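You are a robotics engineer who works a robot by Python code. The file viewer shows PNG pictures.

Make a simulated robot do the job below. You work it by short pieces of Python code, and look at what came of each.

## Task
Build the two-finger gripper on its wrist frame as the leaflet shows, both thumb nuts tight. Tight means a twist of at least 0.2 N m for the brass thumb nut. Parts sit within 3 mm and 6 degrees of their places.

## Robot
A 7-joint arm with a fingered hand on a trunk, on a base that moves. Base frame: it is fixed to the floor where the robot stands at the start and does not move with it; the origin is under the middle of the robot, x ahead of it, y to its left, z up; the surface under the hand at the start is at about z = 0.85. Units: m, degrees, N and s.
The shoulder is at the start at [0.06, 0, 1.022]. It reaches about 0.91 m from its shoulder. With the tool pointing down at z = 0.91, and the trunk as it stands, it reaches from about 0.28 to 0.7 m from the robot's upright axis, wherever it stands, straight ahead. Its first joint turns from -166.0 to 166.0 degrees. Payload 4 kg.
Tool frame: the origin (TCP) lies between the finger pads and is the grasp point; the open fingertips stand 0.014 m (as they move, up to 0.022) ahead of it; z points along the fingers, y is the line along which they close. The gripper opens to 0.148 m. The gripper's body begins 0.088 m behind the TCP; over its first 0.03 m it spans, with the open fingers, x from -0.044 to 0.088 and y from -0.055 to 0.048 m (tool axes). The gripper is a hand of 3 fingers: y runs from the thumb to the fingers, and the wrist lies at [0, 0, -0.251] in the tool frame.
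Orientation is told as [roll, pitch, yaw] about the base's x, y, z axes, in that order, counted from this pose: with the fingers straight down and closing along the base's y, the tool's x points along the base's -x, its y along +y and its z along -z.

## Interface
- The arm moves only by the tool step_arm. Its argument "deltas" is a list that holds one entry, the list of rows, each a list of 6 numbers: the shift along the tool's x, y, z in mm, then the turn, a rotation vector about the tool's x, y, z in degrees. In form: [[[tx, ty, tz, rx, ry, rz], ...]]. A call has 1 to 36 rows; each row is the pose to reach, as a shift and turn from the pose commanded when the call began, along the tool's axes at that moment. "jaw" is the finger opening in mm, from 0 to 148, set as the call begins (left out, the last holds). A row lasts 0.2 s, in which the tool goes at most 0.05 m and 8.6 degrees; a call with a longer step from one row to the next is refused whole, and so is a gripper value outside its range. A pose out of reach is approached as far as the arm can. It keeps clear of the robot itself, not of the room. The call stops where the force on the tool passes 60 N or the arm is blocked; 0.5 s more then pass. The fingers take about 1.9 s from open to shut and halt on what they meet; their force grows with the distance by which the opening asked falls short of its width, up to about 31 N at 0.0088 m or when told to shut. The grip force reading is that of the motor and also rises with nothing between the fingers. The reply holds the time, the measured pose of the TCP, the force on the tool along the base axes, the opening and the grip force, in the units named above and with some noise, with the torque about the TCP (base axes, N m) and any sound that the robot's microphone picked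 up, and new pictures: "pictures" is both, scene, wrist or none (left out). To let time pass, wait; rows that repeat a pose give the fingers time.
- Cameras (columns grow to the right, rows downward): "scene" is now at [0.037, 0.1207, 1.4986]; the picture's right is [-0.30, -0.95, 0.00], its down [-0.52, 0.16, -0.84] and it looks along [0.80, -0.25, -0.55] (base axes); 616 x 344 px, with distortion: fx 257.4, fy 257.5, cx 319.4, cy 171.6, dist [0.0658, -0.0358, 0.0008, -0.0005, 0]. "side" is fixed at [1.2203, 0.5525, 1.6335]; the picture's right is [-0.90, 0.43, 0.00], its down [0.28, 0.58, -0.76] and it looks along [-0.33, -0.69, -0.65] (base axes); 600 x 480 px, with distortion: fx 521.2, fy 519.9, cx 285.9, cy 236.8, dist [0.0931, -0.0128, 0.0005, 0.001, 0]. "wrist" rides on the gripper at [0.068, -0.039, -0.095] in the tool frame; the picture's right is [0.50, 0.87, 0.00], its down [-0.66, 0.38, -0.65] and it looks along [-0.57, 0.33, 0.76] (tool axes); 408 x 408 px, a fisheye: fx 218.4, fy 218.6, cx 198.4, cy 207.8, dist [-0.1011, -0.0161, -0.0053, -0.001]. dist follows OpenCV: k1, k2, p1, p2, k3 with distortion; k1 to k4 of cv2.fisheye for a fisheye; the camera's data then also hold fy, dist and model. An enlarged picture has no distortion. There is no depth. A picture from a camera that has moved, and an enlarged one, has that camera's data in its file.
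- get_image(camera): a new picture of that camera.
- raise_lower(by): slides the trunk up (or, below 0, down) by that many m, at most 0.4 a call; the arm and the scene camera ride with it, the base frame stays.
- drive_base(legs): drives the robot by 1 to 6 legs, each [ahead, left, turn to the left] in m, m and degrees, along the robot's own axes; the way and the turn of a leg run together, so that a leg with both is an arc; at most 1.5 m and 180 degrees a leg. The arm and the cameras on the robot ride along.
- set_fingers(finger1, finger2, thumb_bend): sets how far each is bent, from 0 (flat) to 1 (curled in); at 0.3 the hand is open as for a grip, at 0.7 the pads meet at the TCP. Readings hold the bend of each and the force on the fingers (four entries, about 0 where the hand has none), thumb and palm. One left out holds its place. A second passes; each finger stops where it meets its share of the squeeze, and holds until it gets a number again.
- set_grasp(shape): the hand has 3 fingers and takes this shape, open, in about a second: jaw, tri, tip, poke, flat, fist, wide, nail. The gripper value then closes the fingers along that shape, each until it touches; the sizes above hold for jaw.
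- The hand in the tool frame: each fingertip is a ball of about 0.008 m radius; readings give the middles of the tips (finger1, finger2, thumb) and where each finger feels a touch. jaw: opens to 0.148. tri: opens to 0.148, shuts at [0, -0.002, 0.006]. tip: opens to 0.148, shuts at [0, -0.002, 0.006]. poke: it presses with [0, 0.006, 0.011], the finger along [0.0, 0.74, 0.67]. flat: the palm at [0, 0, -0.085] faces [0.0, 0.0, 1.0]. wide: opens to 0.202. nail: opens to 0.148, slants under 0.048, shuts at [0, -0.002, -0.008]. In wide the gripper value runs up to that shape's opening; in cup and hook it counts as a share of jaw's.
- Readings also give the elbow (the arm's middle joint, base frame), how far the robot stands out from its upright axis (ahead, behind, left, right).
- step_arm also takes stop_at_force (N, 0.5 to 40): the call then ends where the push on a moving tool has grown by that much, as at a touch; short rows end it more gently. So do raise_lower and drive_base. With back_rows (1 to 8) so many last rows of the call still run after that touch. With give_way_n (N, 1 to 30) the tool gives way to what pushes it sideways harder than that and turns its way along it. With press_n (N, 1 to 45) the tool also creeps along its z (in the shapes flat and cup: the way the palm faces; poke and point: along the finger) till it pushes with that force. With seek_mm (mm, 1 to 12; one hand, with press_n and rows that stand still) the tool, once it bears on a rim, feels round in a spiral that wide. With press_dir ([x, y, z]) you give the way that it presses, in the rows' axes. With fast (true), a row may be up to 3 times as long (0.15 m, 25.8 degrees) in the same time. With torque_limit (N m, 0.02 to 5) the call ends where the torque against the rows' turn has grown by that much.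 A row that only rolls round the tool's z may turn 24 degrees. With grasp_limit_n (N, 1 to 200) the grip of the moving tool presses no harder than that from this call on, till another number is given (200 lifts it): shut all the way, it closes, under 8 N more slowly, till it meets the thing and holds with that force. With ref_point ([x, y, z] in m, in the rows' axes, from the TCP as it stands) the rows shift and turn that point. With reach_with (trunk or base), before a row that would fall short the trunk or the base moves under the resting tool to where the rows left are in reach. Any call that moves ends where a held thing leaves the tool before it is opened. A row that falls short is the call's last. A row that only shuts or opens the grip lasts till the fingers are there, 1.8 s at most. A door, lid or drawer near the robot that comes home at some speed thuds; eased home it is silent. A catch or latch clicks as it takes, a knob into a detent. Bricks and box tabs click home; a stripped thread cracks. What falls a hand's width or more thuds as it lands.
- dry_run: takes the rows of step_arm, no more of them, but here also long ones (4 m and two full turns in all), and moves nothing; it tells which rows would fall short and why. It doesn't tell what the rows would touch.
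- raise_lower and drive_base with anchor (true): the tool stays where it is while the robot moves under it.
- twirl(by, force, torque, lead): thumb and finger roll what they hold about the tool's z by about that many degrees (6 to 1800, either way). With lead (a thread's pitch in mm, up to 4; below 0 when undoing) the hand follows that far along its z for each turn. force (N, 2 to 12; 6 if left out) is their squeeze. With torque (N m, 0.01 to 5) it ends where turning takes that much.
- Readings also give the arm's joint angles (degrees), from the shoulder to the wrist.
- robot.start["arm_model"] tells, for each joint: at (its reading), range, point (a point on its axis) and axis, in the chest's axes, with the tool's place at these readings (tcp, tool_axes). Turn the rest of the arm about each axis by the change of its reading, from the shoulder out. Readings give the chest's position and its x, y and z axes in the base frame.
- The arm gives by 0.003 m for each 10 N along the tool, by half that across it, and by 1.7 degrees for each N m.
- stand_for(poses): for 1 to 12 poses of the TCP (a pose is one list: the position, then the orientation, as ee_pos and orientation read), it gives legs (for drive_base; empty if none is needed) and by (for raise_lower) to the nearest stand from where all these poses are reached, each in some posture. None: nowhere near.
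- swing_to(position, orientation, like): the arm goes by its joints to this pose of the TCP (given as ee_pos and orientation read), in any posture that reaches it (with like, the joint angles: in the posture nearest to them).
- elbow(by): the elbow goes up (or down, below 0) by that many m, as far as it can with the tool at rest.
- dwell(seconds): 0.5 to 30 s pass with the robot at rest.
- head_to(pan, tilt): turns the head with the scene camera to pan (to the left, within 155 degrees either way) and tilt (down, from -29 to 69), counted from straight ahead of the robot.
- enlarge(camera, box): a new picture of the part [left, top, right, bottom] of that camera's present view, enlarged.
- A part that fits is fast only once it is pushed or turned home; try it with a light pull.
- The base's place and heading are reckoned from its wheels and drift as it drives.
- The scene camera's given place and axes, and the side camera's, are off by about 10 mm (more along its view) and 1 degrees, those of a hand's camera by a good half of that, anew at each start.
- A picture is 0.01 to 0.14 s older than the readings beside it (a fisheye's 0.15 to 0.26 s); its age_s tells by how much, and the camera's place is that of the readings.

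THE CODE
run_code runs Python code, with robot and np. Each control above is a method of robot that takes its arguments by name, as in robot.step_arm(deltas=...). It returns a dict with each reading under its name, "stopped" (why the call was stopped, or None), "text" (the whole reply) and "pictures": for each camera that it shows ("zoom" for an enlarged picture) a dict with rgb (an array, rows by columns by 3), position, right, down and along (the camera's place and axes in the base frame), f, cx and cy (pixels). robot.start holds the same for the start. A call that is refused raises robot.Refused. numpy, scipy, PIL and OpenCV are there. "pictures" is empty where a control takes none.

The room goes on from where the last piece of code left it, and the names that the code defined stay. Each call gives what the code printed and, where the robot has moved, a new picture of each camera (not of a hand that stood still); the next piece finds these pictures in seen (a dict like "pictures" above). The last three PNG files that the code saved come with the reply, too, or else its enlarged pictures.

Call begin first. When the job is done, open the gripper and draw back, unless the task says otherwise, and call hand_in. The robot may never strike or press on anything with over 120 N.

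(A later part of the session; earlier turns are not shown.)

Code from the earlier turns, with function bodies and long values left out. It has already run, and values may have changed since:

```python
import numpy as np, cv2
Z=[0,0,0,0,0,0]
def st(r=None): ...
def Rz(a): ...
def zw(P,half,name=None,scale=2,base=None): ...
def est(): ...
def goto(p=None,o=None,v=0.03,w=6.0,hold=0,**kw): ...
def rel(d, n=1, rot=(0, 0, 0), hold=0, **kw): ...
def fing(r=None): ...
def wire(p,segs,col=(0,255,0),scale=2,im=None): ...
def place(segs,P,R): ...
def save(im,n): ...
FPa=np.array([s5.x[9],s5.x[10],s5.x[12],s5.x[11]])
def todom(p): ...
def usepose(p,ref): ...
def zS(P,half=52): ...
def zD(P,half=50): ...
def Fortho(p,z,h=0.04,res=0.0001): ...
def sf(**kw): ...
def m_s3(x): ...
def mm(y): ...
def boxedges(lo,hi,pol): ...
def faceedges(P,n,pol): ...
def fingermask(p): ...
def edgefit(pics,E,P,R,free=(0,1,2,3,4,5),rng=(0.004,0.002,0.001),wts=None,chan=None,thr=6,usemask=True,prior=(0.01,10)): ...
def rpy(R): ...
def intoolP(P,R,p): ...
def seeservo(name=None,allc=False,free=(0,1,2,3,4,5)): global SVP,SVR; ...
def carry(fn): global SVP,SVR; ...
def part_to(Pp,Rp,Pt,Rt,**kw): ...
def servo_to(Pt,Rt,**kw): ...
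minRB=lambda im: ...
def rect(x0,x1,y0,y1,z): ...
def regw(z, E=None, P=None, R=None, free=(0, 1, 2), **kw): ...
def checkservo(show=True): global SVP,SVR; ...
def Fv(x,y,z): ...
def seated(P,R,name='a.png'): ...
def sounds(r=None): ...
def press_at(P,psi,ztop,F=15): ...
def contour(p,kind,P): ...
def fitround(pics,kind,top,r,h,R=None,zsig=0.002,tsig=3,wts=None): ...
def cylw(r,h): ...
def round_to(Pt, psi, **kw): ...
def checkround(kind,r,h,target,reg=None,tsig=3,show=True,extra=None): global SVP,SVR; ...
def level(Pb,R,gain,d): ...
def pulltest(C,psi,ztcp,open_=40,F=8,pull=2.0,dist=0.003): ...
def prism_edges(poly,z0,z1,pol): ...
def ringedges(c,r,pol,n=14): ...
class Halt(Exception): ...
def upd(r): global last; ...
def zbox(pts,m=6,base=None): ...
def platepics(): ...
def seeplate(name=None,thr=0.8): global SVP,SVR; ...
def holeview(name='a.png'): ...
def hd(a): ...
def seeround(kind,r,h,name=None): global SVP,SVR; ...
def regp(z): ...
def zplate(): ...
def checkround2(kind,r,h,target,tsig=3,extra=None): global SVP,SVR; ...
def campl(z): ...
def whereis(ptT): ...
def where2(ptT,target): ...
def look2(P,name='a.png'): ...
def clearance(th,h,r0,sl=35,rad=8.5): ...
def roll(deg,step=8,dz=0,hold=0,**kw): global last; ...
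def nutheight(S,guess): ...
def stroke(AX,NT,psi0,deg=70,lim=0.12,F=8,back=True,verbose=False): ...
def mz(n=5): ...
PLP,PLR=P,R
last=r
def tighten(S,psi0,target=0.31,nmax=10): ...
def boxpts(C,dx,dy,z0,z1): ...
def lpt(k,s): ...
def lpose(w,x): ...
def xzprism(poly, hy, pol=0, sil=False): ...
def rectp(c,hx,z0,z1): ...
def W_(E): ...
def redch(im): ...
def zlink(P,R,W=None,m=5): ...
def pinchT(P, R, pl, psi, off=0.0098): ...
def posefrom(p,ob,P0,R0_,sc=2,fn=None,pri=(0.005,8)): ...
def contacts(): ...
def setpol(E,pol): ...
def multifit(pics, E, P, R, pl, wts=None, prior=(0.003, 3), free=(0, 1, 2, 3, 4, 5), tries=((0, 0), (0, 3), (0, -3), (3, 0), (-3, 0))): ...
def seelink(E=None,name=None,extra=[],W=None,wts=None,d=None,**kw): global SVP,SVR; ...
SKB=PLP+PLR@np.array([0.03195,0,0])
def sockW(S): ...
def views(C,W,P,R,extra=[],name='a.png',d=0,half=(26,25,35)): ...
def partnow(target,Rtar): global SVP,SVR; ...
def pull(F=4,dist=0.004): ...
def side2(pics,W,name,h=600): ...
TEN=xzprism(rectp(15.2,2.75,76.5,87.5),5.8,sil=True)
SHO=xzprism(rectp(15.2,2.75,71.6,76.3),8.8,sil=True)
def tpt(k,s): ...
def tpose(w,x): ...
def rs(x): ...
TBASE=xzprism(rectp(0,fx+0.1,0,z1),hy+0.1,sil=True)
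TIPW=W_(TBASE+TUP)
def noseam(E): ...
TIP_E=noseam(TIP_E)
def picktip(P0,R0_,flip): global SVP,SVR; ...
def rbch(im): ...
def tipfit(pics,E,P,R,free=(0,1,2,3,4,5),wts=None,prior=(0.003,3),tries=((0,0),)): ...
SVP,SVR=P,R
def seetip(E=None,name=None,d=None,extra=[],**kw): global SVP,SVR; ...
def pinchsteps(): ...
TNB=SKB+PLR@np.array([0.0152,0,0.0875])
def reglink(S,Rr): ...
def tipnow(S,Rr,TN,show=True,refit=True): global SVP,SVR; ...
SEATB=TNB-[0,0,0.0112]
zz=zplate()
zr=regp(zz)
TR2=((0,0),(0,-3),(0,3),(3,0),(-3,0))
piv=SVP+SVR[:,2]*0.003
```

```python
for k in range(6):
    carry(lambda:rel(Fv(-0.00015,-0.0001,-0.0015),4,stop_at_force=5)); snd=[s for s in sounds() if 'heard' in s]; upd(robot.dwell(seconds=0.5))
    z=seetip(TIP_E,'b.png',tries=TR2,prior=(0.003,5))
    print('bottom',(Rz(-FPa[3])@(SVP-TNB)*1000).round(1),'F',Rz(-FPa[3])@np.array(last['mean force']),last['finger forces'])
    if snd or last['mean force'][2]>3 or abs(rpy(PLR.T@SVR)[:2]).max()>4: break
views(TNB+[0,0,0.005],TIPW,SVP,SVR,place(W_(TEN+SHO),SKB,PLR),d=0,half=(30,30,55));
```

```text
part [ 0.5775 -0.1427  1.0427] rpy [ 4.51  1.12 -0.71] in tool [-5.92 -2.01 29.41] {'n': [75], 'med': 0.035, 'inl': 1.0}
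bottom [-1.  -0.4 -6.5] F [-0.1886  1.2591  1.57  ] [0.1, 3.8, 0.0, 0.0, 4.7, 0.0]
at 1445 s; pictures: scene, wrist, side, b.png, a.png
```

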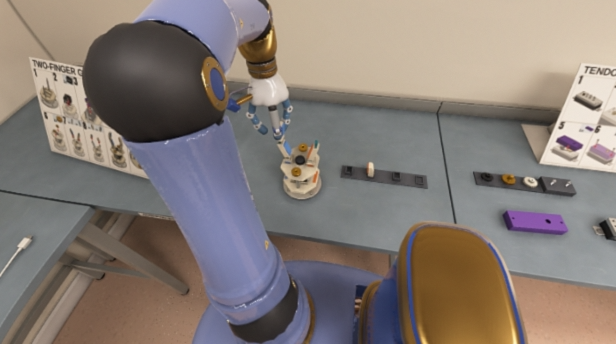

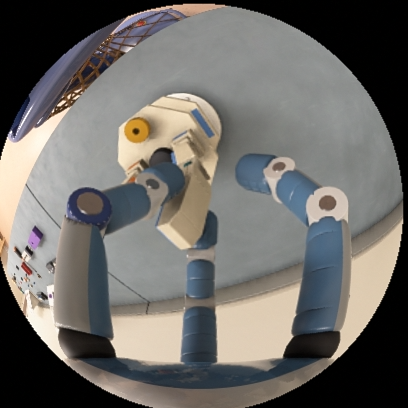

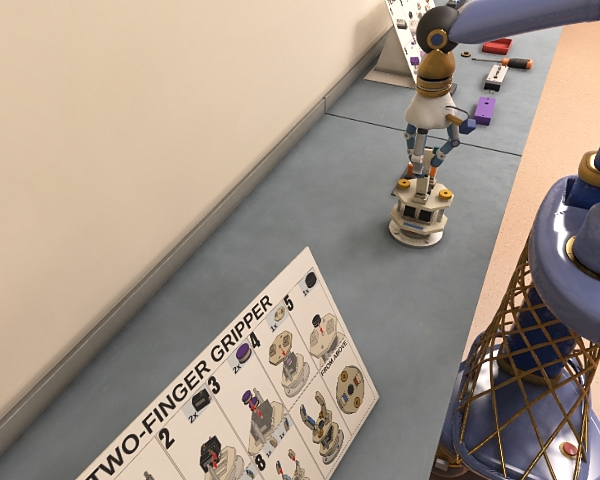

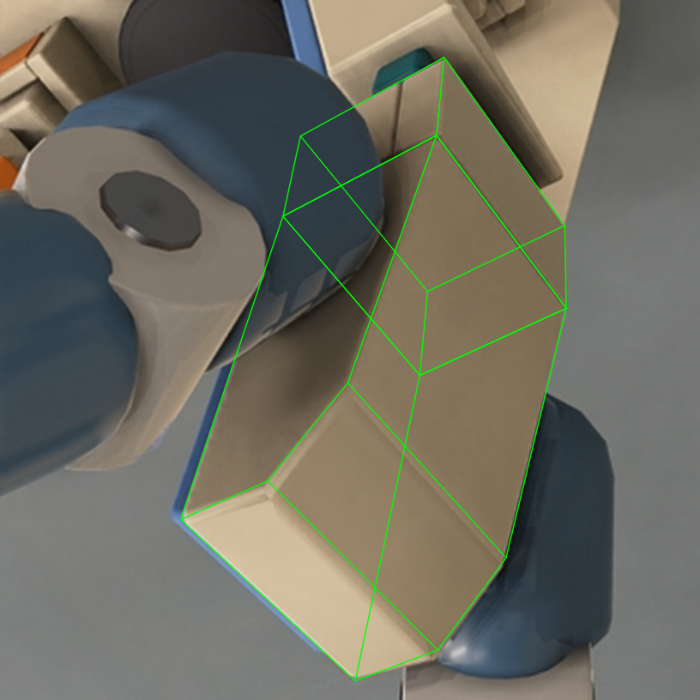

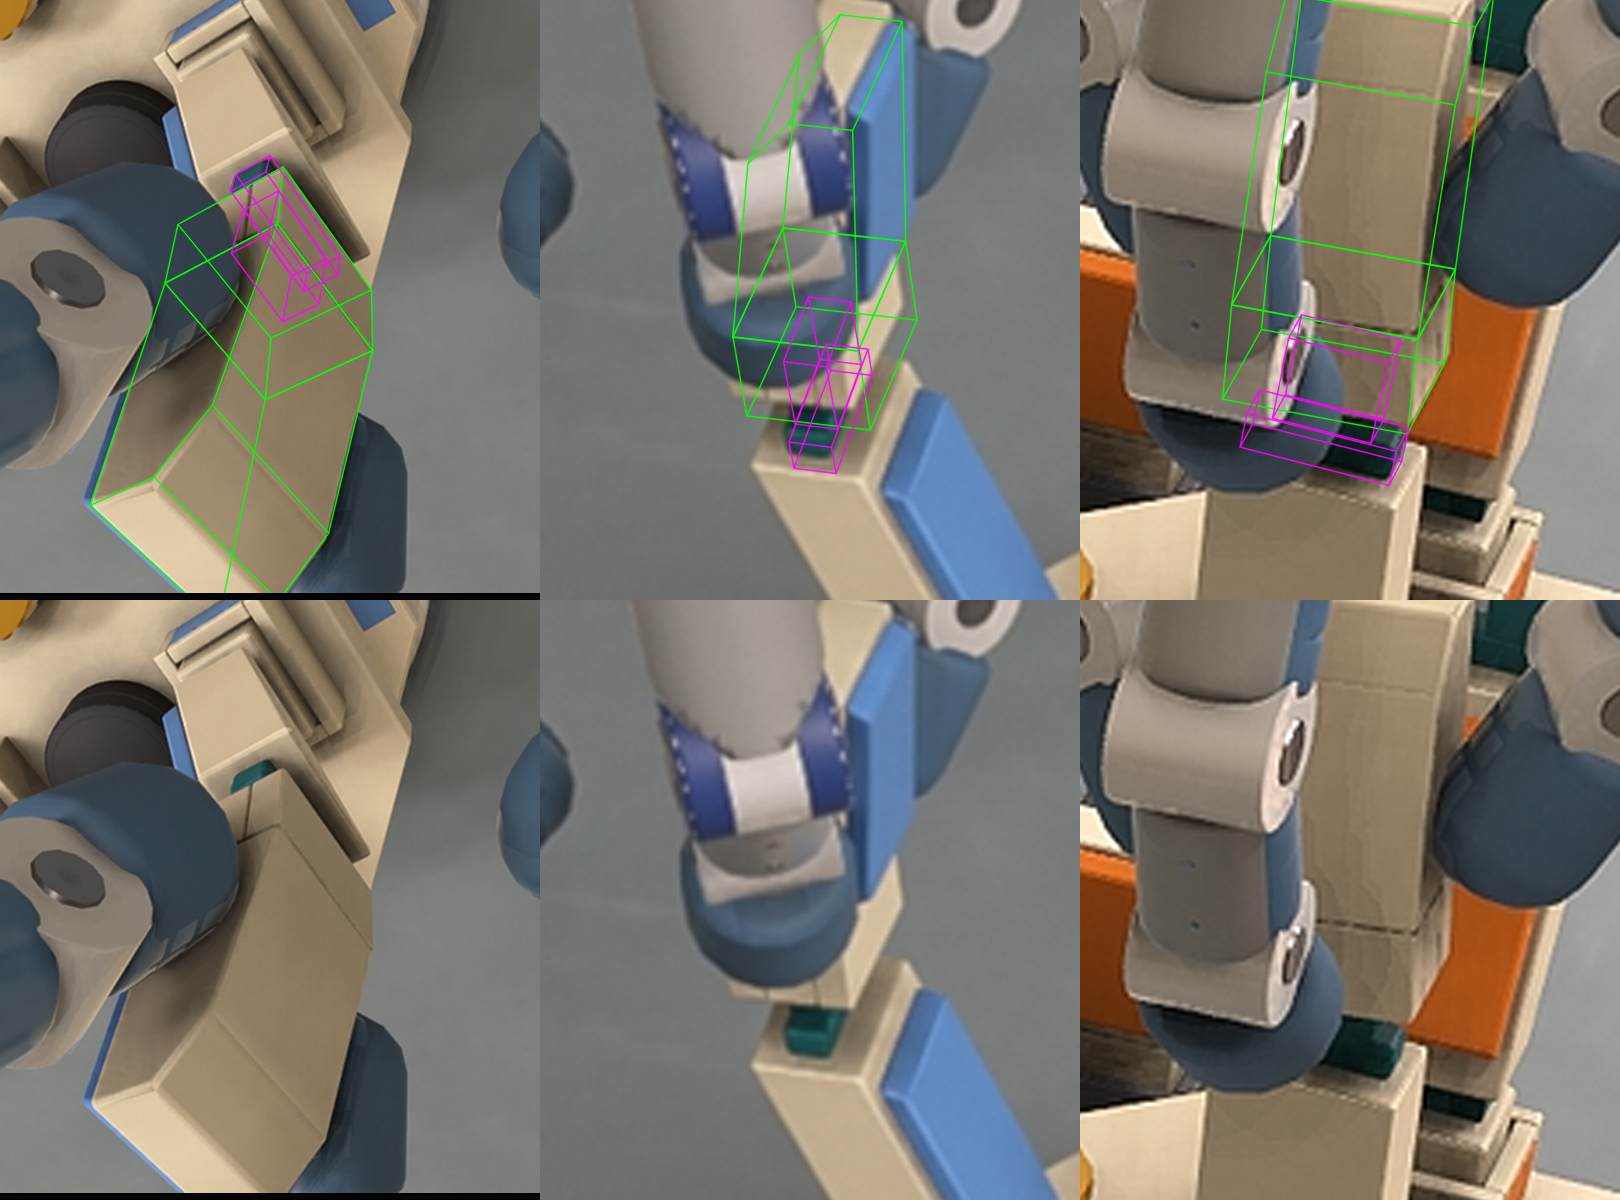

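```python
st(); fing()
```

```text
t 1444.6 pos [0.5846, -0.1393, 1.0716] ori [-5.5, -0.6, -115.6] F [-1.5, 0.3, 2.1] M [-0.08, -0.03, -0.03] w 0.0267 gf 4.1 q [48.2, 11.1, -33.0, 99.6, 3.9, 76.3, -18.1]
w 0.0267 gf 4.1 ff [0.1, 3.8, 0.0, 0.0, 4.7, 0.0] tips [[27.2, 15.2, 5.3], [-15.8, 12.9, 7.5], [-0.5, -16.8, 4.7]] bend [0.58, 0.63, 0.64] ['mean force: [-0.92, 0.88, 1.57]', 'touch: [-, [-0.0128, 0.0091, 0.0079], [-0.0034, -0.0108, 0.0048]]']
at 1445 s; pictures: none, as the robot has not moved
```

```python
print(SVP,rpy(Rz(-FPa[3])@SVR), TNB, SEATB)
z,a,b=views(TNB+[0,0,0.005],W_(TBASE),SVP,SVR,place(W_(TEN+SHO),SKB,PLR),half=(22,22,32))
print(TBASE, TEN, SHO)
look2(TNB+[0,0,0.005],'b.png')
```

```text
[ 0.5775 -0.1427  1.0427] [ 4.5071  1.1207 -0.7117] [ 0.5781 -0.1417  1.0493] [ 0.5781 -0.1417  1.0381]
[{'a': array([-0.008 , -0.0107,  0.    ]), 'b': array([ 0.008 , -0.0107,  0.    ]), 'n': [array([ 0.,  0., -1.]), array([ 0., -1.,  0.])], 'c': array([0.    , 0.    , 0.0064]), 'pol': 0, 'sil': True}, {'a': array([-0.008 ,  0.0107,  0.    ]), 'b': array([0.008 , 0.0107, 0.    ]), 'n': [array([ 0.,  0., -1.]), array([0., 1., 0.])], 'c': array([0.    , 0.    , 0.0064]), 'pol': 0, 'sil': True}, {'a': array([-0.008 , -0.0107,  0.    ]), 'b': array([-0.008 ,  0.0107,  0.    ]), 'n': [array([ 0.,  0., -1.]), array([-1.,  0., -0.])], 'c': array([0.    , 0.    , 0.0064]), 'pol': 0, 'sil': True}, {'a': array([ 0.008 , -0.0107,  0.    ]), 'b': array([ 0.008 , -0.0107,  0.0127]), 'n': [array([ 1.,  0., -0.]), array([ 0., -1.,  0.])], 'c': array([0.    , 0.    , 0.0064]), 'pol': 0, 'sil': True}, {'a': array([0.008 , 0.0107, 0.    ]), 'b': array([0.008 , 0.0107, 0.0127]), 'n': [array([ 1.,  0., -0.]), array([0., 1., 0.])], 'c': array([0.    , 0.    , 0.0064]), 'pol': 0, 'sil':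 True}, {'a': array([ 0.008 , -0.0107,  0.    ]), 'b': array([0.008 , 0.0107, 0.    ]), 'n': [array([ 1.,  0., -0.]), array([ 0.,  0., -1.])], 'c': array([0.    , 0.    , 0.0064]), 'pol': 0, 'sil': True}, {'a': array([ 0.008 , -0.0107,  0.0127]), 'b': array([-0.008 , -0.0107,  0.0127]), 'n': [array([0., 0., 1.]), array([ 0., -1.,  0.])], 'c': array([0.    , 0.    , 0.0064]), 'pol': 0, 'sil': True}, {'a': array([0.008 , 0.0107, 0.0127]), 'b': array([-0.008 ,  0.0107,  0.0127]), 'n': [array([0., 0., 1.]), array([0., 1., 0.])], 'c': array([0.    , 0.    , 0.0064]), 'pol': 0, 'sil': True}, {'a': array([ 0.008 , -0.0107,  0.0127]), 'b': array([0.008 , 0.0107, 0.0127]), 'n': [array([0., 0., 1.]), array([ 1.,  0., -0.])], 'c': array([0.    , 0.    , 0.0064]), 'pol': 0, 'sil': True}, {'a': array([-0.008 , -0.0107,  0.0127]), 'b': array([-0.008 , -0.0107,  0.    ]), 'n': [array([-1.,  0., -0.]), array([ 0., -1.,  0.])], 'c': array([0.    , 0.    , 0.0064]), 'pol': 0, 'sil': True}, {'a': array([-0.008 ,  0.0107,  0.0127]), 'b': array([-0.008 ,  0.0107,  0.    ]), 'n': [array([-1.,  0., -0.]), array([0., 1., 0.])], 'c': array([0.    , 0.    , 0.0064]), 'pol': 0, 'sil': True}, {'a': array([-0.008 , -0.0107,  0.0127]), 'b': array([-0.008 ,  0.0107,  0.0127]), 'n': [array([-1.,  0., -0.]), array([0., 0., 1.])], 'c': array([0.    , 0.    , 0.0064]), 'pol': 0, 'sil': True}] [{'a': array([ 0.0124, -0.0058,  0.0765]), 'b': array([ 0.018 , -0.0058,  0.0765]), 'n': [array([ 0.,  0., -1.]), array([ 0., -1.,  0.])], 'c': array([0.0152, 0.    , 0.082 ]), 'pol': 0, 'sil': True}, {'a': array([0.0124, 0.0058, 0.0765]), 'b': array([0.018 , 0.0058, 0.0765]), 'n': [array([ 0.,  0., -1.]), array([0., 1., 0.])], 'c': array([0.0152, 0.    , 0.082 ]), 'pol': 0, 'sil': True}, {'a': array([ 0.0124, -0.0058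,  0.0765]), 'b': array([0.0124, 0.0058, 0.0765]), 'n': [array([ 0.,  0., -1.]), array([-1.,  0., -0.])], 'c': array([0.0152, 0.    , 0.082 ]), 'pol': 0, 'sil': True}, {'a': array([ 0.018 , -0.0058,  0.0765]), 'b': array([ 0.018 , -0.0058,  0.0875]), 'n': [array([ 1.,  0., -0.]), array([ 0., -1.,  0.])], 'c': array([0.0152, 0.    , 0.082 ]), 'pol': 0, 'sil': True}, {'a': array([0.018 , 0.0058, 0.0765]), 'b': array([0.018 , 0.0058, 0.0875]), 'n': [array([ 1.,  0., -0.]), array([0., 1., 0.])], 'c': array([0.0152, 0.    , 0.082 ]), 'pol': 0, 'sil': True}, {'a': array([ 0.018 , -0.0058,  0.0765]), 'b': array([0.018 , 0.0058, 0.0765]), 'n': [array([ 1.,  0., -0.]), array([ 0.,  0., -1.])], 'c': array([0.0152, 0.    , 0.082 ]), 'pol': 0, 'sil': True}, {'a': array([ 0.018 , -0.0058,  0.0875]), 'b': array([ 0.0124, -0.0058,  0.0875]), 'n': [array([0., 0., 1.]), array([ 0., -1.,  0.])], 'c': array([0.0152, 0.    , 0.082 ]), 'pol': 0, 'sil': True}, {'a': array([0.018 , 0.0058, 0.0875]), 'b': array([0.0124, 0.0058, 0.0875]), 'n': [array([0., 0., 1.]), array([0., 1., 0.])], 'c': array([0.0152, 0.    , 0.082 ]), 'pol': 0, 'sil': True}, {'a': array([ 0.018 , -0.0058,  0.0875]), 'b': array([0.018 , 0.0058, 0.0875]), 'n': [array([0., 0., 1.]), array([ 1.,  0., -0.])], 'c': array([0.0152, 0.    , 0.082 ]), 'pol': 0, 'sil': True}, {'a': array([ 0.0124, -0.0058,  0.0875]), 'b': array([ 0.0124, -0.0058,  0.0765]), 'n': [array([-1.,  0., -0.]), array([ 0., -1.,  0.])], 'c': array([0.0152, 0.    , 0.082 ]), 'pol': 0, 'sil': True}, {'a': array([0.0124, 0.0058, 0.0875]), 'b': array([0.0124, 0.0058, 0.0765]), 'n': [array([-1.,  0., -0.]), array([0., 1., 0.])], 'c': array([0.0152, 0.    , 0.082 ]), 'pol': 0, 'sil': True}, {'a': array([ 0.0124, -0.0058,  0.0875]), 'b': array([0.0124, 0.0058, 0.0875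]), 'n': [array([-1.,  0., -0.]), array([0., 0., 1.])], 'c': array([0.0152, 0.    , 0.082 ]), 'pol': 0, 'sil': True}] [{'a': array([ 0.0124, -0.0088,  0.0716]), 'b': array([ 0.018 , -0.0088,  0.0716]), 'n': [array([ 0.,  0., -1.]), array([ 0., -1.,  0.])], 'c': array([0.0152, 0.    , 0.0739]), 'pol': 0, 'sil': True}, {'a': array([0.0124, 0.0088, 0.0716]), 'b': array([0.018 , 0.0088, 0.0716]), 'n': [array([ 0.,  0., -1.]), array([0., 1., 0.])], 'c': array([0.0152, 0.    , 0.0739]), 'pol': 0, 'sil': True}, {'a': array([ 0.0124, -0.0088,  0.0716]), 'b': array([0.0124, 0.0088, 0.0716]), 'n': [array([ 0.,  0., -1.]), array([-1.,  0., -0.])], 'c': array([0.0152, 0.    , 0.0739]), 'pol': 0, 'sil': True}, {'a': array([ 0.018 , -0.0088,  0.0716]), 'b': array([ 0.018 , -0.0088,  0.0763]), 'n': [array([ 1.,  0., -0.]), array([ 0., -1.,  0.])], 'c': array([0.0152, 0.    , 0.0739]), 'pol': 0, 'sil': True}, {'a': array([0.018 , 0.0088, 0.0716]), 'b': array([0.018 , 0.0088, 0.0763]), 'n': [array([ 1.,  0., -0.]), array([0., 1., 0.])], 'c': array([0.0152, 0.    , 0.0739]), 'pol': 0, 'sil': True}, {'a': array([ 0.018 , -0.0088,  0.0716]), 'b': array([0.018 , 0.0088, 0.0716]), 'n': [array([ 1.,  0., -0.]), array([ 0.,  0., -1.])], 'c': array([0.0152, 0.    , 0.0739]), 'pol': 0, 'sil': True}, {'a': array([ 0.018 , -0.0088,  0.0763]), 'b': array([ 0.0124, -0.0088,  0.0763]), 'n': [array([0., 0., 1.]), array([ 0., -1.,  0.])], 'c': array([0.0152, 0.    , 0.0739]), 'pol': 0, 'sil': True}, {'a': array([0.018 , 0.0088, 0.0763]), 'b': array([0.0124, 0.0088, 0.0763]), 'n': [array([0., 0., 1.]), array([0., 1., 0.])], 'c': array([0.0152, 0.    , 0.0739]), 'pol': 0, 'sil': True}, {'a': array([ 0.018 , -0.0088,  0.0763]), 'b': array([0.018 , 0.0088, 0.0763]), 'n': [array([0., 0., 1.]), array([ 1.,  0.,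 -0.])], 'c': array([0.0152, 0.    , 0.0739]), 'pol': 0, 'sil': True}, {'a': array([ 0.0124, -0.0088,  0.0763]), 'b': array([ 0.0124, -0.0088,  0.0716]), 'n': [array([-1.,  0., -0.]), array([ 0., -1.,  0.])], 'c': array([0.0152, 0.    , 0.0739]), 'pol': 0, 'sil': True}, {'a': array([0.0124, 0.0088, 0.0763]), 'b': array([0.0124, 0.0088, 0.0716]), 'n': [array([-1.,  0., -0.]), array([0., 1., 0.])], 'c': array([0.0152, 0.    , 0.0739]), 'pol': 0, 'sil': True}, {'a': array([ 0.0124, -0.0088,  0.0763]), 'b': array([0.0124, 0.0088, 0.0763]), 'n': [array([-1.,  0., -0.]), array([0., 0., 1.])], 'c': array([0.0152, 0.    , 0.0739]), 'pol': 0, 'sil': True}]
at 1445 s; pictures: a.png, b.png
```

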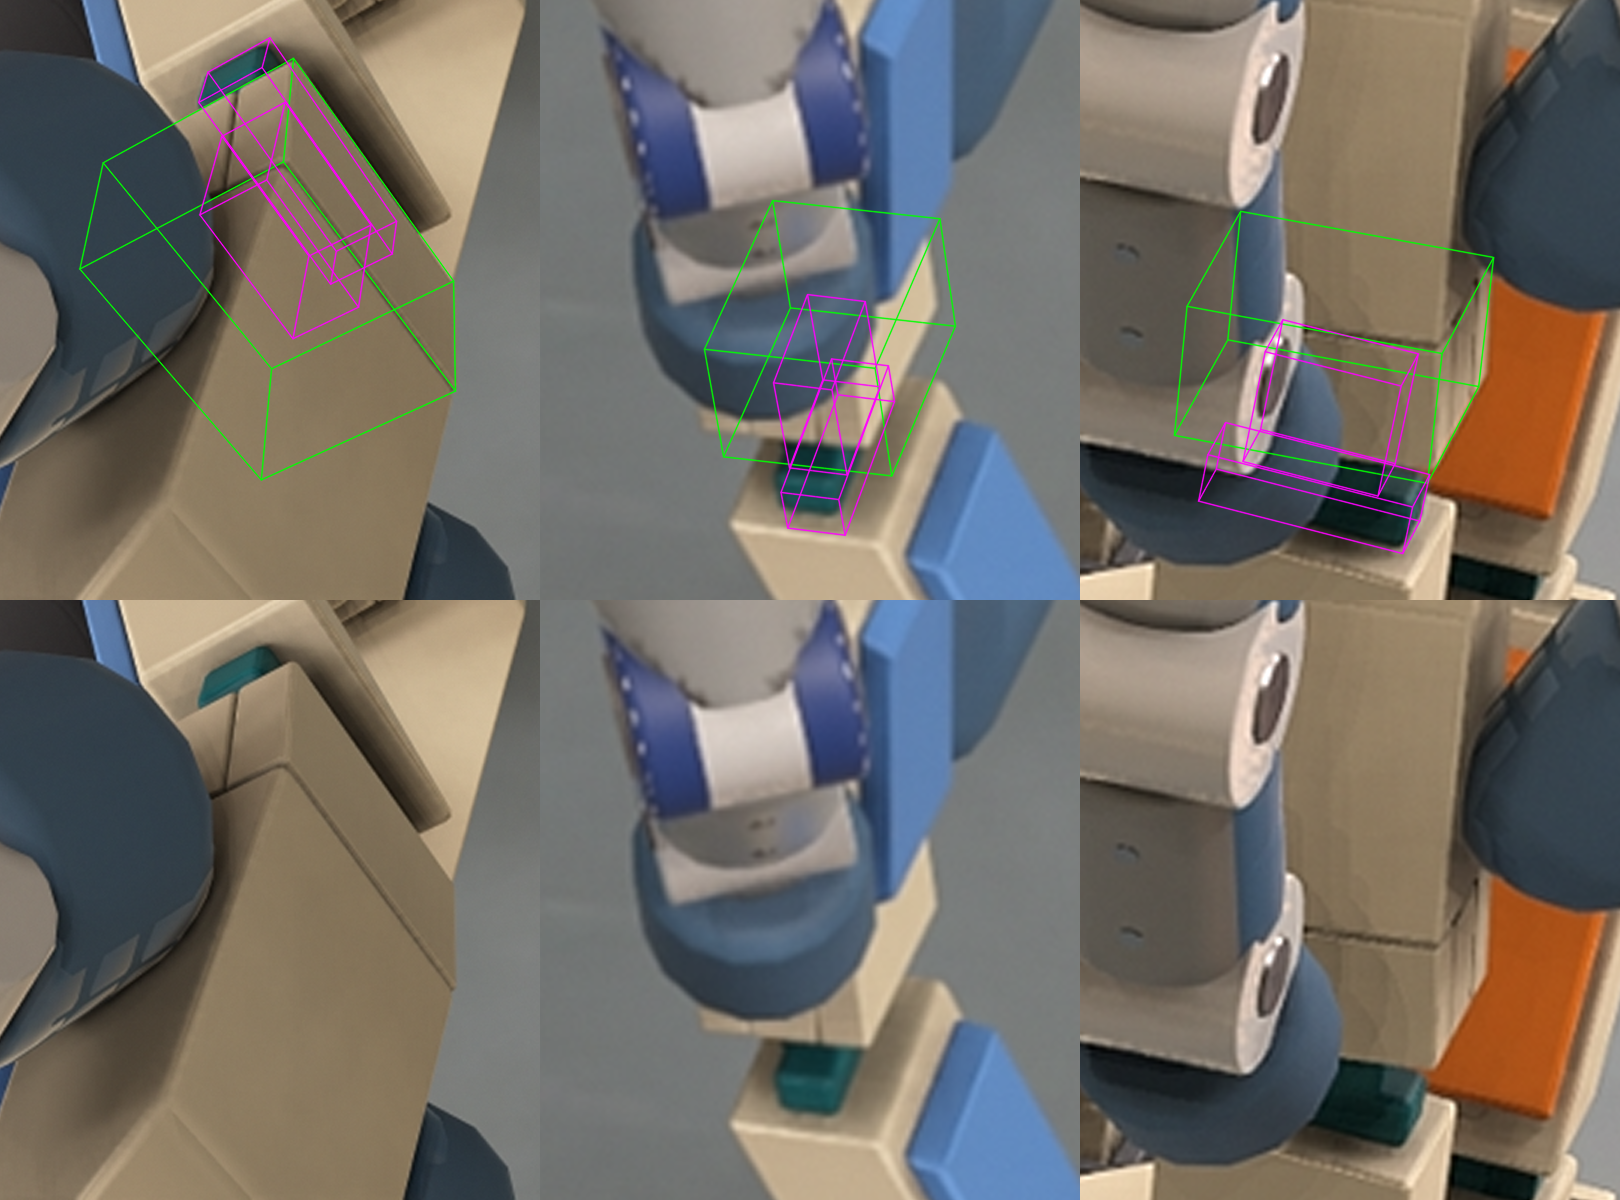

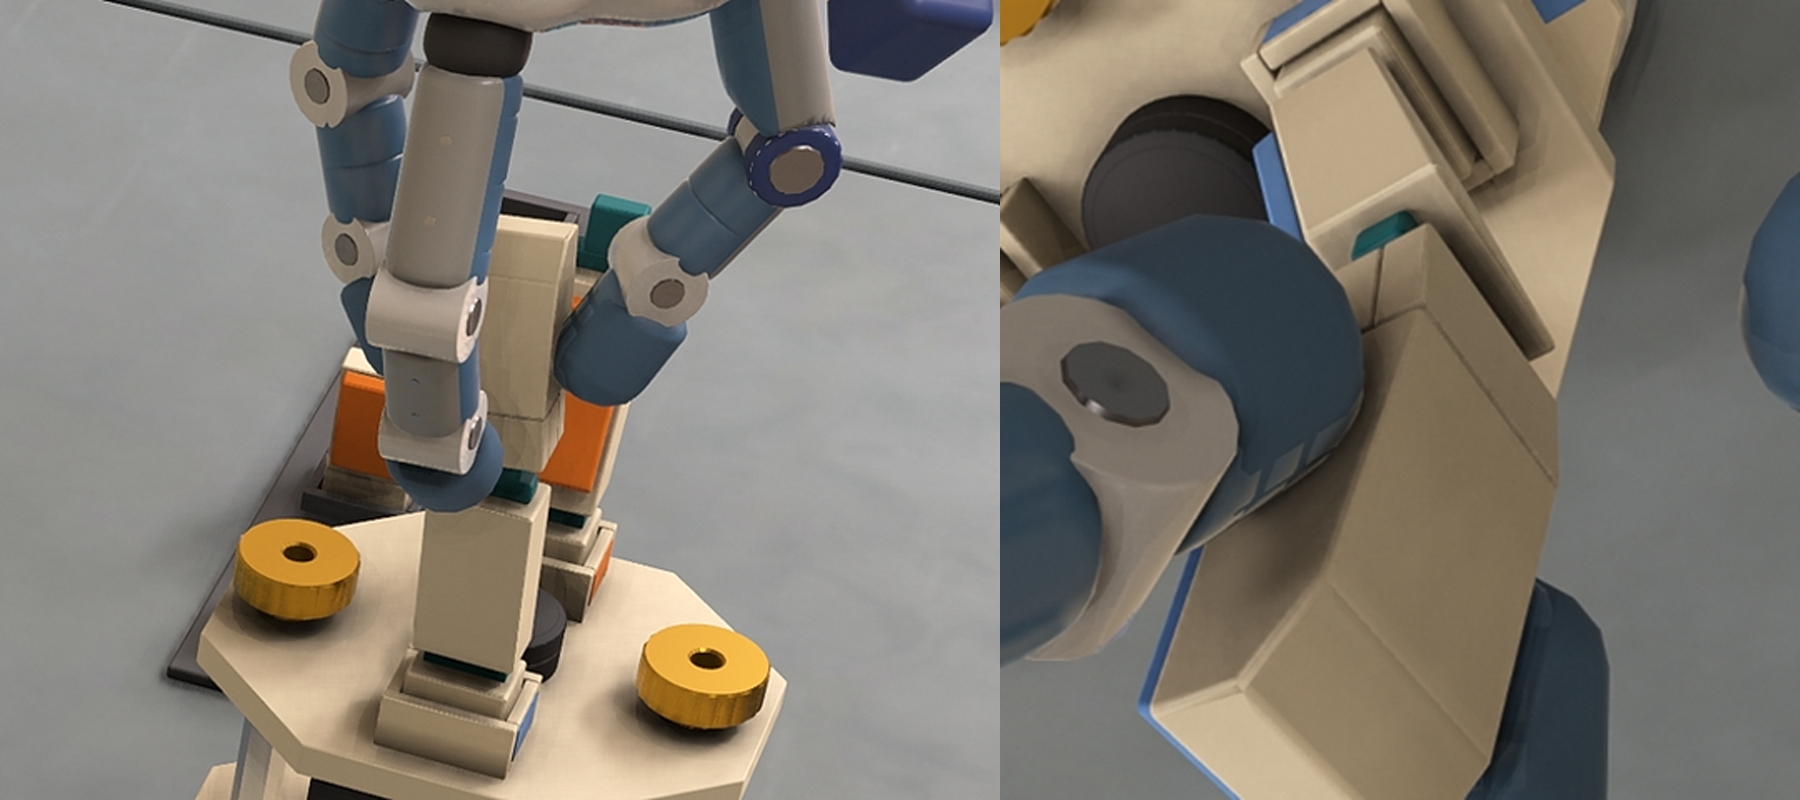

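```python
RF=Rz(FPa[3])
def mf(s=0.6):
    upd(robot.dwell(seconds=s)); f=RF.T@np.array(last['mean force']); return f.round(2)
print(mf())
rel(RF@np.array([0,0.0015,0]),3); print(mf()); fing()
for b in (0.635,0.62,0.60,0.575):
    sf(finger2=b,thumb_bend=b); print(b,mf()); fing()
z,a,b=views(TNB+[0,0,0.005],W_(TBASE),SVP,SVR,place(W_(TEN+SHO),SKB,PLR),half=(22,22,32))
look2(TNB+[0,0,0.005],'b.png')
```

```text
[-0.48  0.15  1.18]
[-0.05 -0.88  1.15]
w 0.029 gf 4.8 ff [0.0, 5.2, 0.0, 0.0, 4.0, 0.0] tips [[27.2, 15.2, 5.3], [-17.0, 9.8, 5.6], [-0.6, -19.5, 5.9]] bend [0.58, 0.64, 0.63] ['mean force: [0.5, -0.73, 1.15]', 'touch: [-, [-0.0144, 0.0045, 0.006], [-0.0028, -0.0131, 0.0052]]']
0.635 [ 0.27 -0.29 -0.22]
w 0.0302 gf 0.7 ff [0.1, 0.5, 0.1, 0.0, 0.1, 0.1] tips [[27.2, 15.2, 5.3], [-18.3, 10.3, 5.5], [-0.1, -20.9, 6.5]] bend [0.58, 0.63, 0.62] ['mean force: [0.39, -0.06, -0.22]', 'touch: [-, [-0.0149, 0.005, 0.0069], -]']
0.62 [ 0.15 -0.17 -0.04]
w 0.0314 gf 0.0 ff [0.1, 0.1, 0.0, 0.2, 0.0, 0.0] tips [[27.2, 15.2, 5.3], [-17.8, 12.2, 5.7], [-0.1, -22.6, 6.6]] bend [0.58, 0.63, 0.62] ['mean force: [0.22, -0.04, -0.04]']
0.6 [-0.17 -0.11  0.09]
w 0.0347 gf 0.0 ff [0.0, 0.0, 0.1, 0.1, 0.1, 0.1] tips [[27.2, 15.2, 5.3], [-22.6, 13.2, 6.3], [0.0, -27.3, 6.1]] bend [0.58, 0.6, 0.6] ['mean force: [-0.07, -0.19, 0.09]']
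0.575 [0.14 0.   0.27]
w 0.0385 gf 0.0 ff [0.0, 0.0, 0.1, 0.0, 0.0, 0.0] tips [[27.2, 15.2, 5.3], [-28.8, 15.8, 6.2], [0.3, -32.3, 5.9]] bend [0.58, 0.57, 0.57] ['mean force: [0.11, 0.09, 0.27]']
at 1453 s; pictures: scene, wrist, side, a.png, b.png
```

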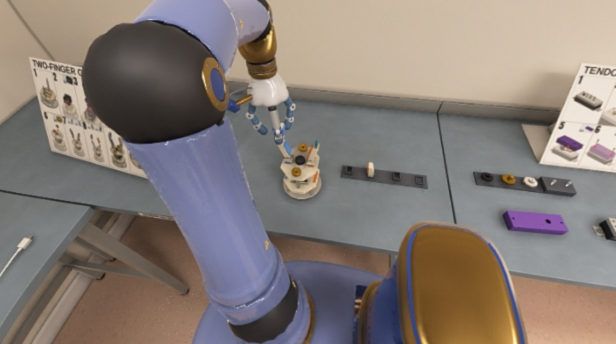

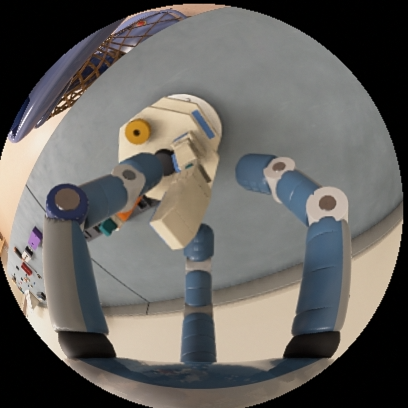

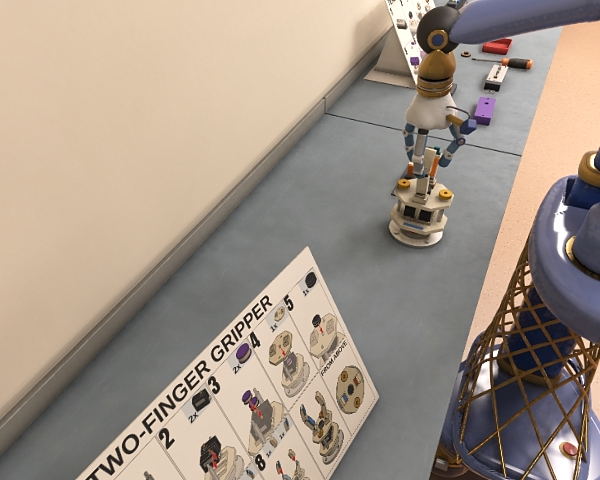

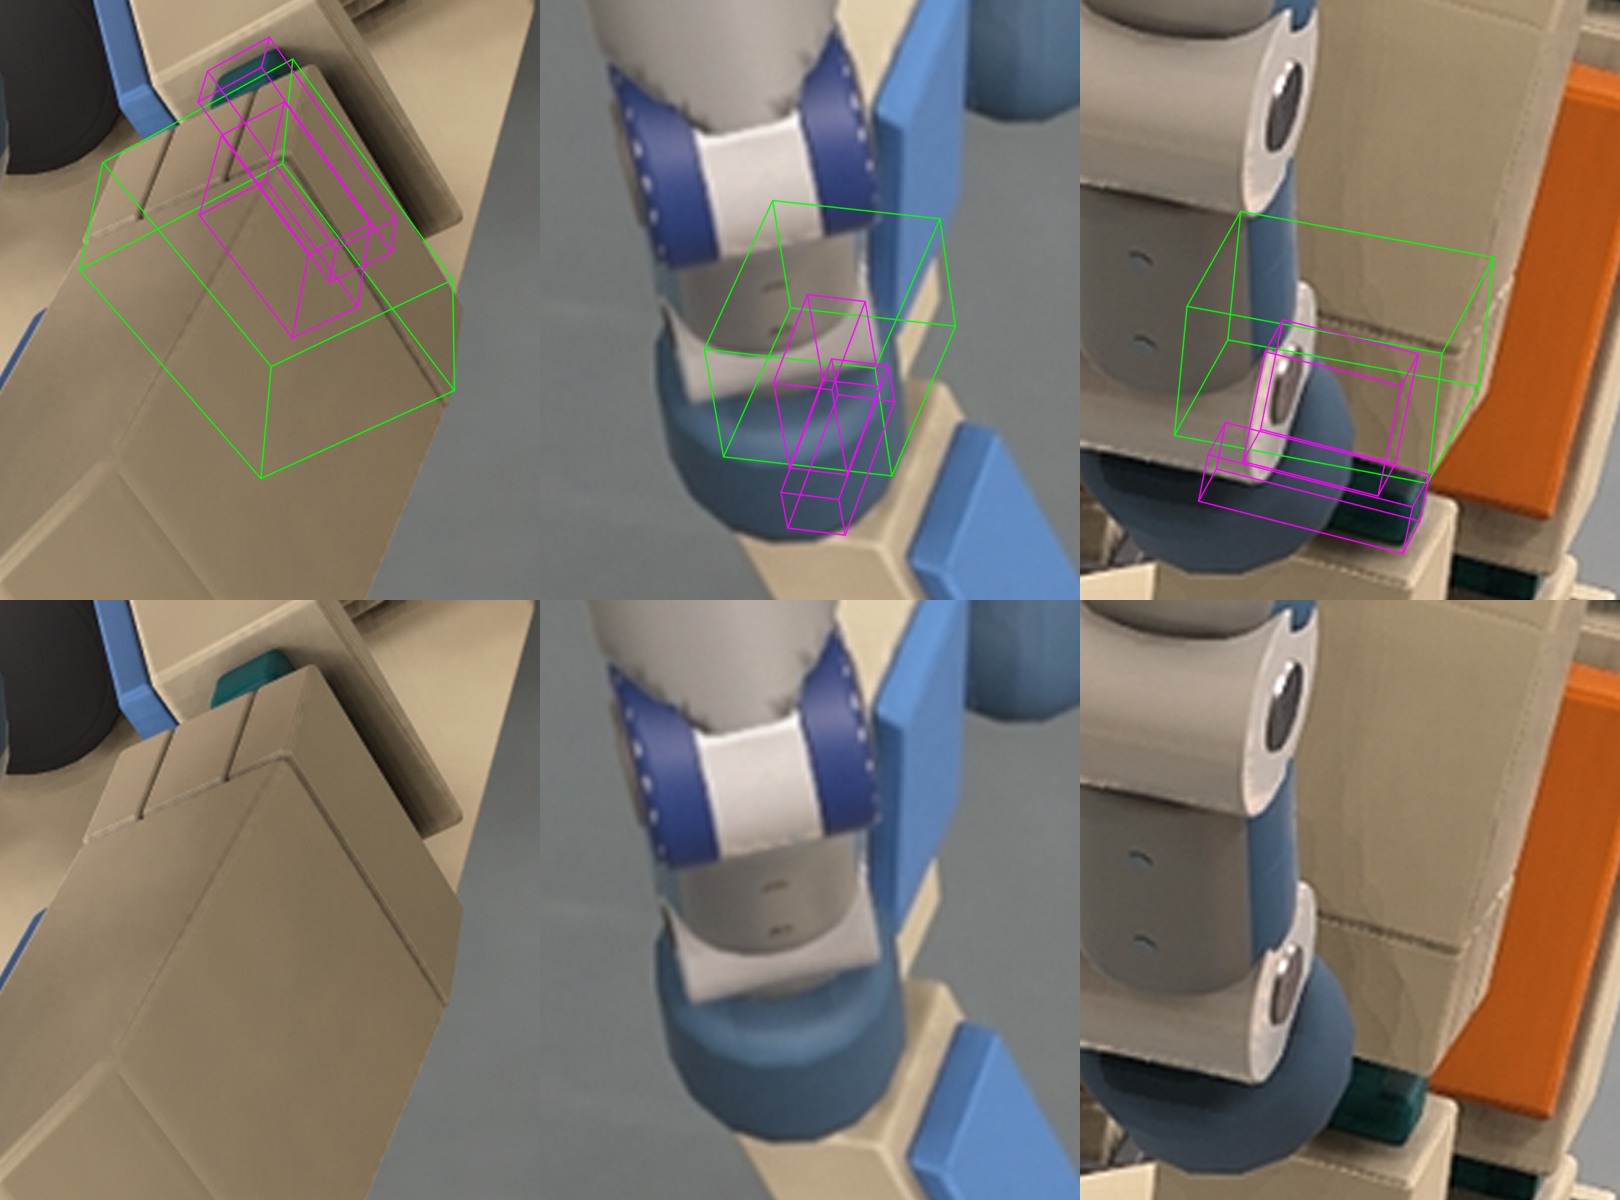

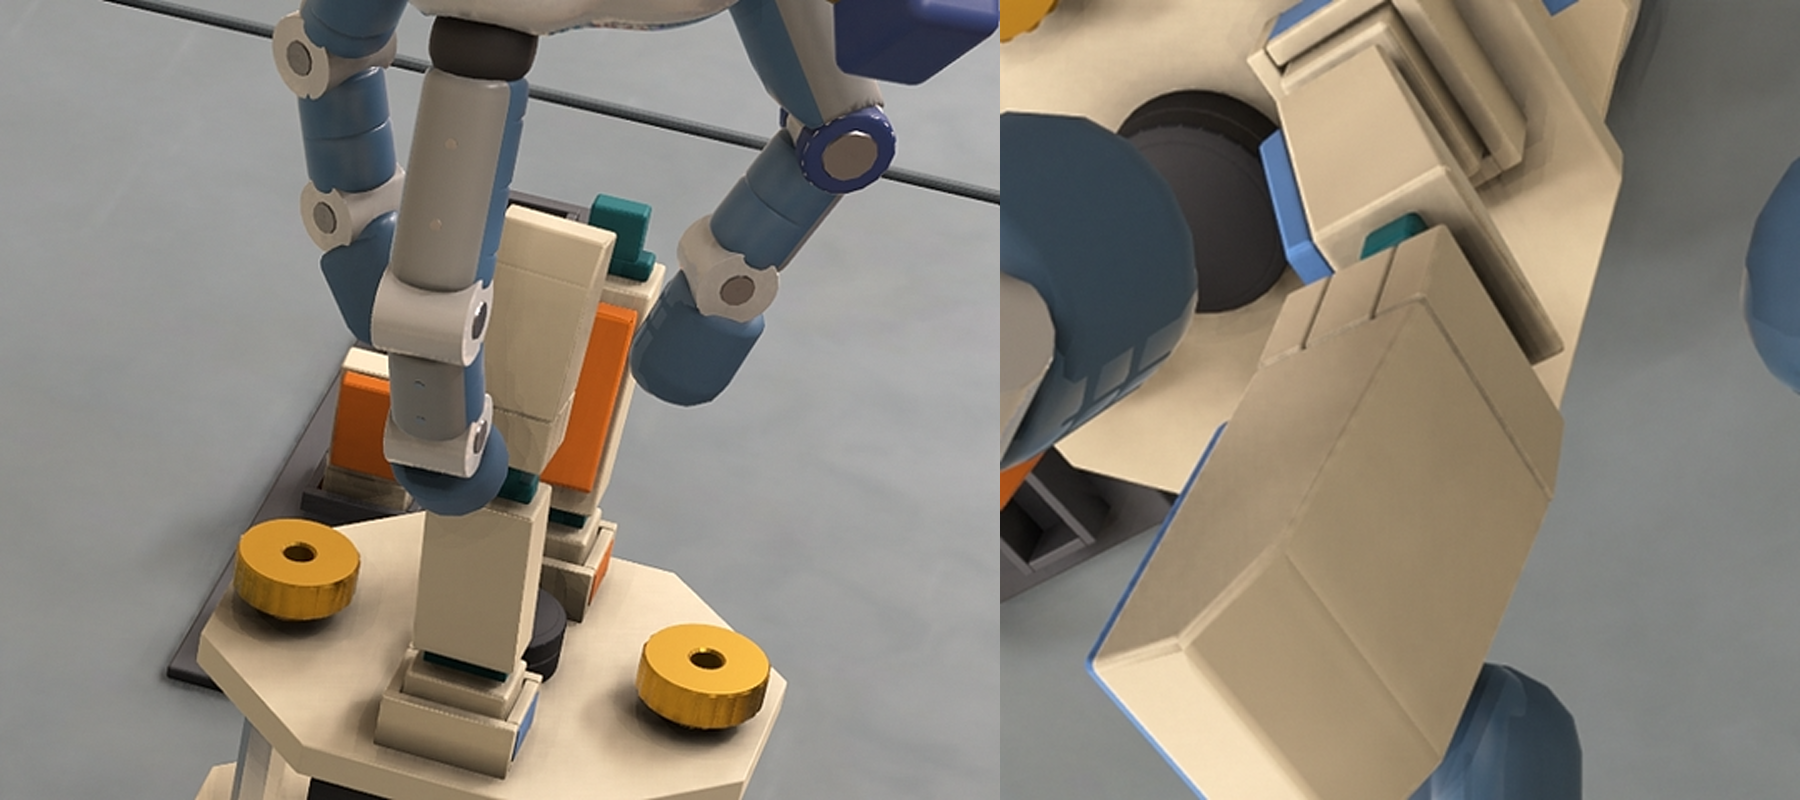

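```python
P,R=est()
goto(P+[0,0,0.045],R,v=0.015,stop_at_force=2)
goto(P+[0,0,0.06]+RF@np.array([0.0,0.0,0]),[0,0,-112],v=0.015)
upd(robot.dwell(seconds=0.5))
C=TNB+[0,0,0.008]
a=zS(C,36); b=zD(C,44); z=zw(C,36)
def tri(pics,name,W=None,h=640):
    ims=[]
    for p in pics:
        im=p['rgb'] if W is None else wire(p,W)
        ims.append(cv2.resize(im,(int(h*p['rgb'].shape[1]/p['rgb'].shape[0]),h),interpolation=cv2.INTER_CUBIC))
    im=np.hstack(ims)
    if im.shape[1]>1950: im=cv2.resize(im,None,fx=1950/im.shape[1],fy=1950/im.shape[1],interpolation=cv2.INTER_AREA)
    save(im,name)
save(cv2.resize(a['rgb'],None,fx=2.5,fy=2.5,interpolation=cv2.INTER_CUBIC),'a.png')
save(cv2.resize(b['rgb'],None,fx=2,fy=2,interpolation=cv2.INTER_CUBIC),'b.png')
save(cv2.resize(z['rgb'],None,fx=2,fy=2,interpolation=cv2.INTER_CUBIC),'c.png')
print(a['rgb'].shape,b['rgb'].shape)
```

```text
(346, 616, 3) (479, 600, 3)
at 1457 s; pictures: scene, wrist, side, a.png, b.png, c.png
```

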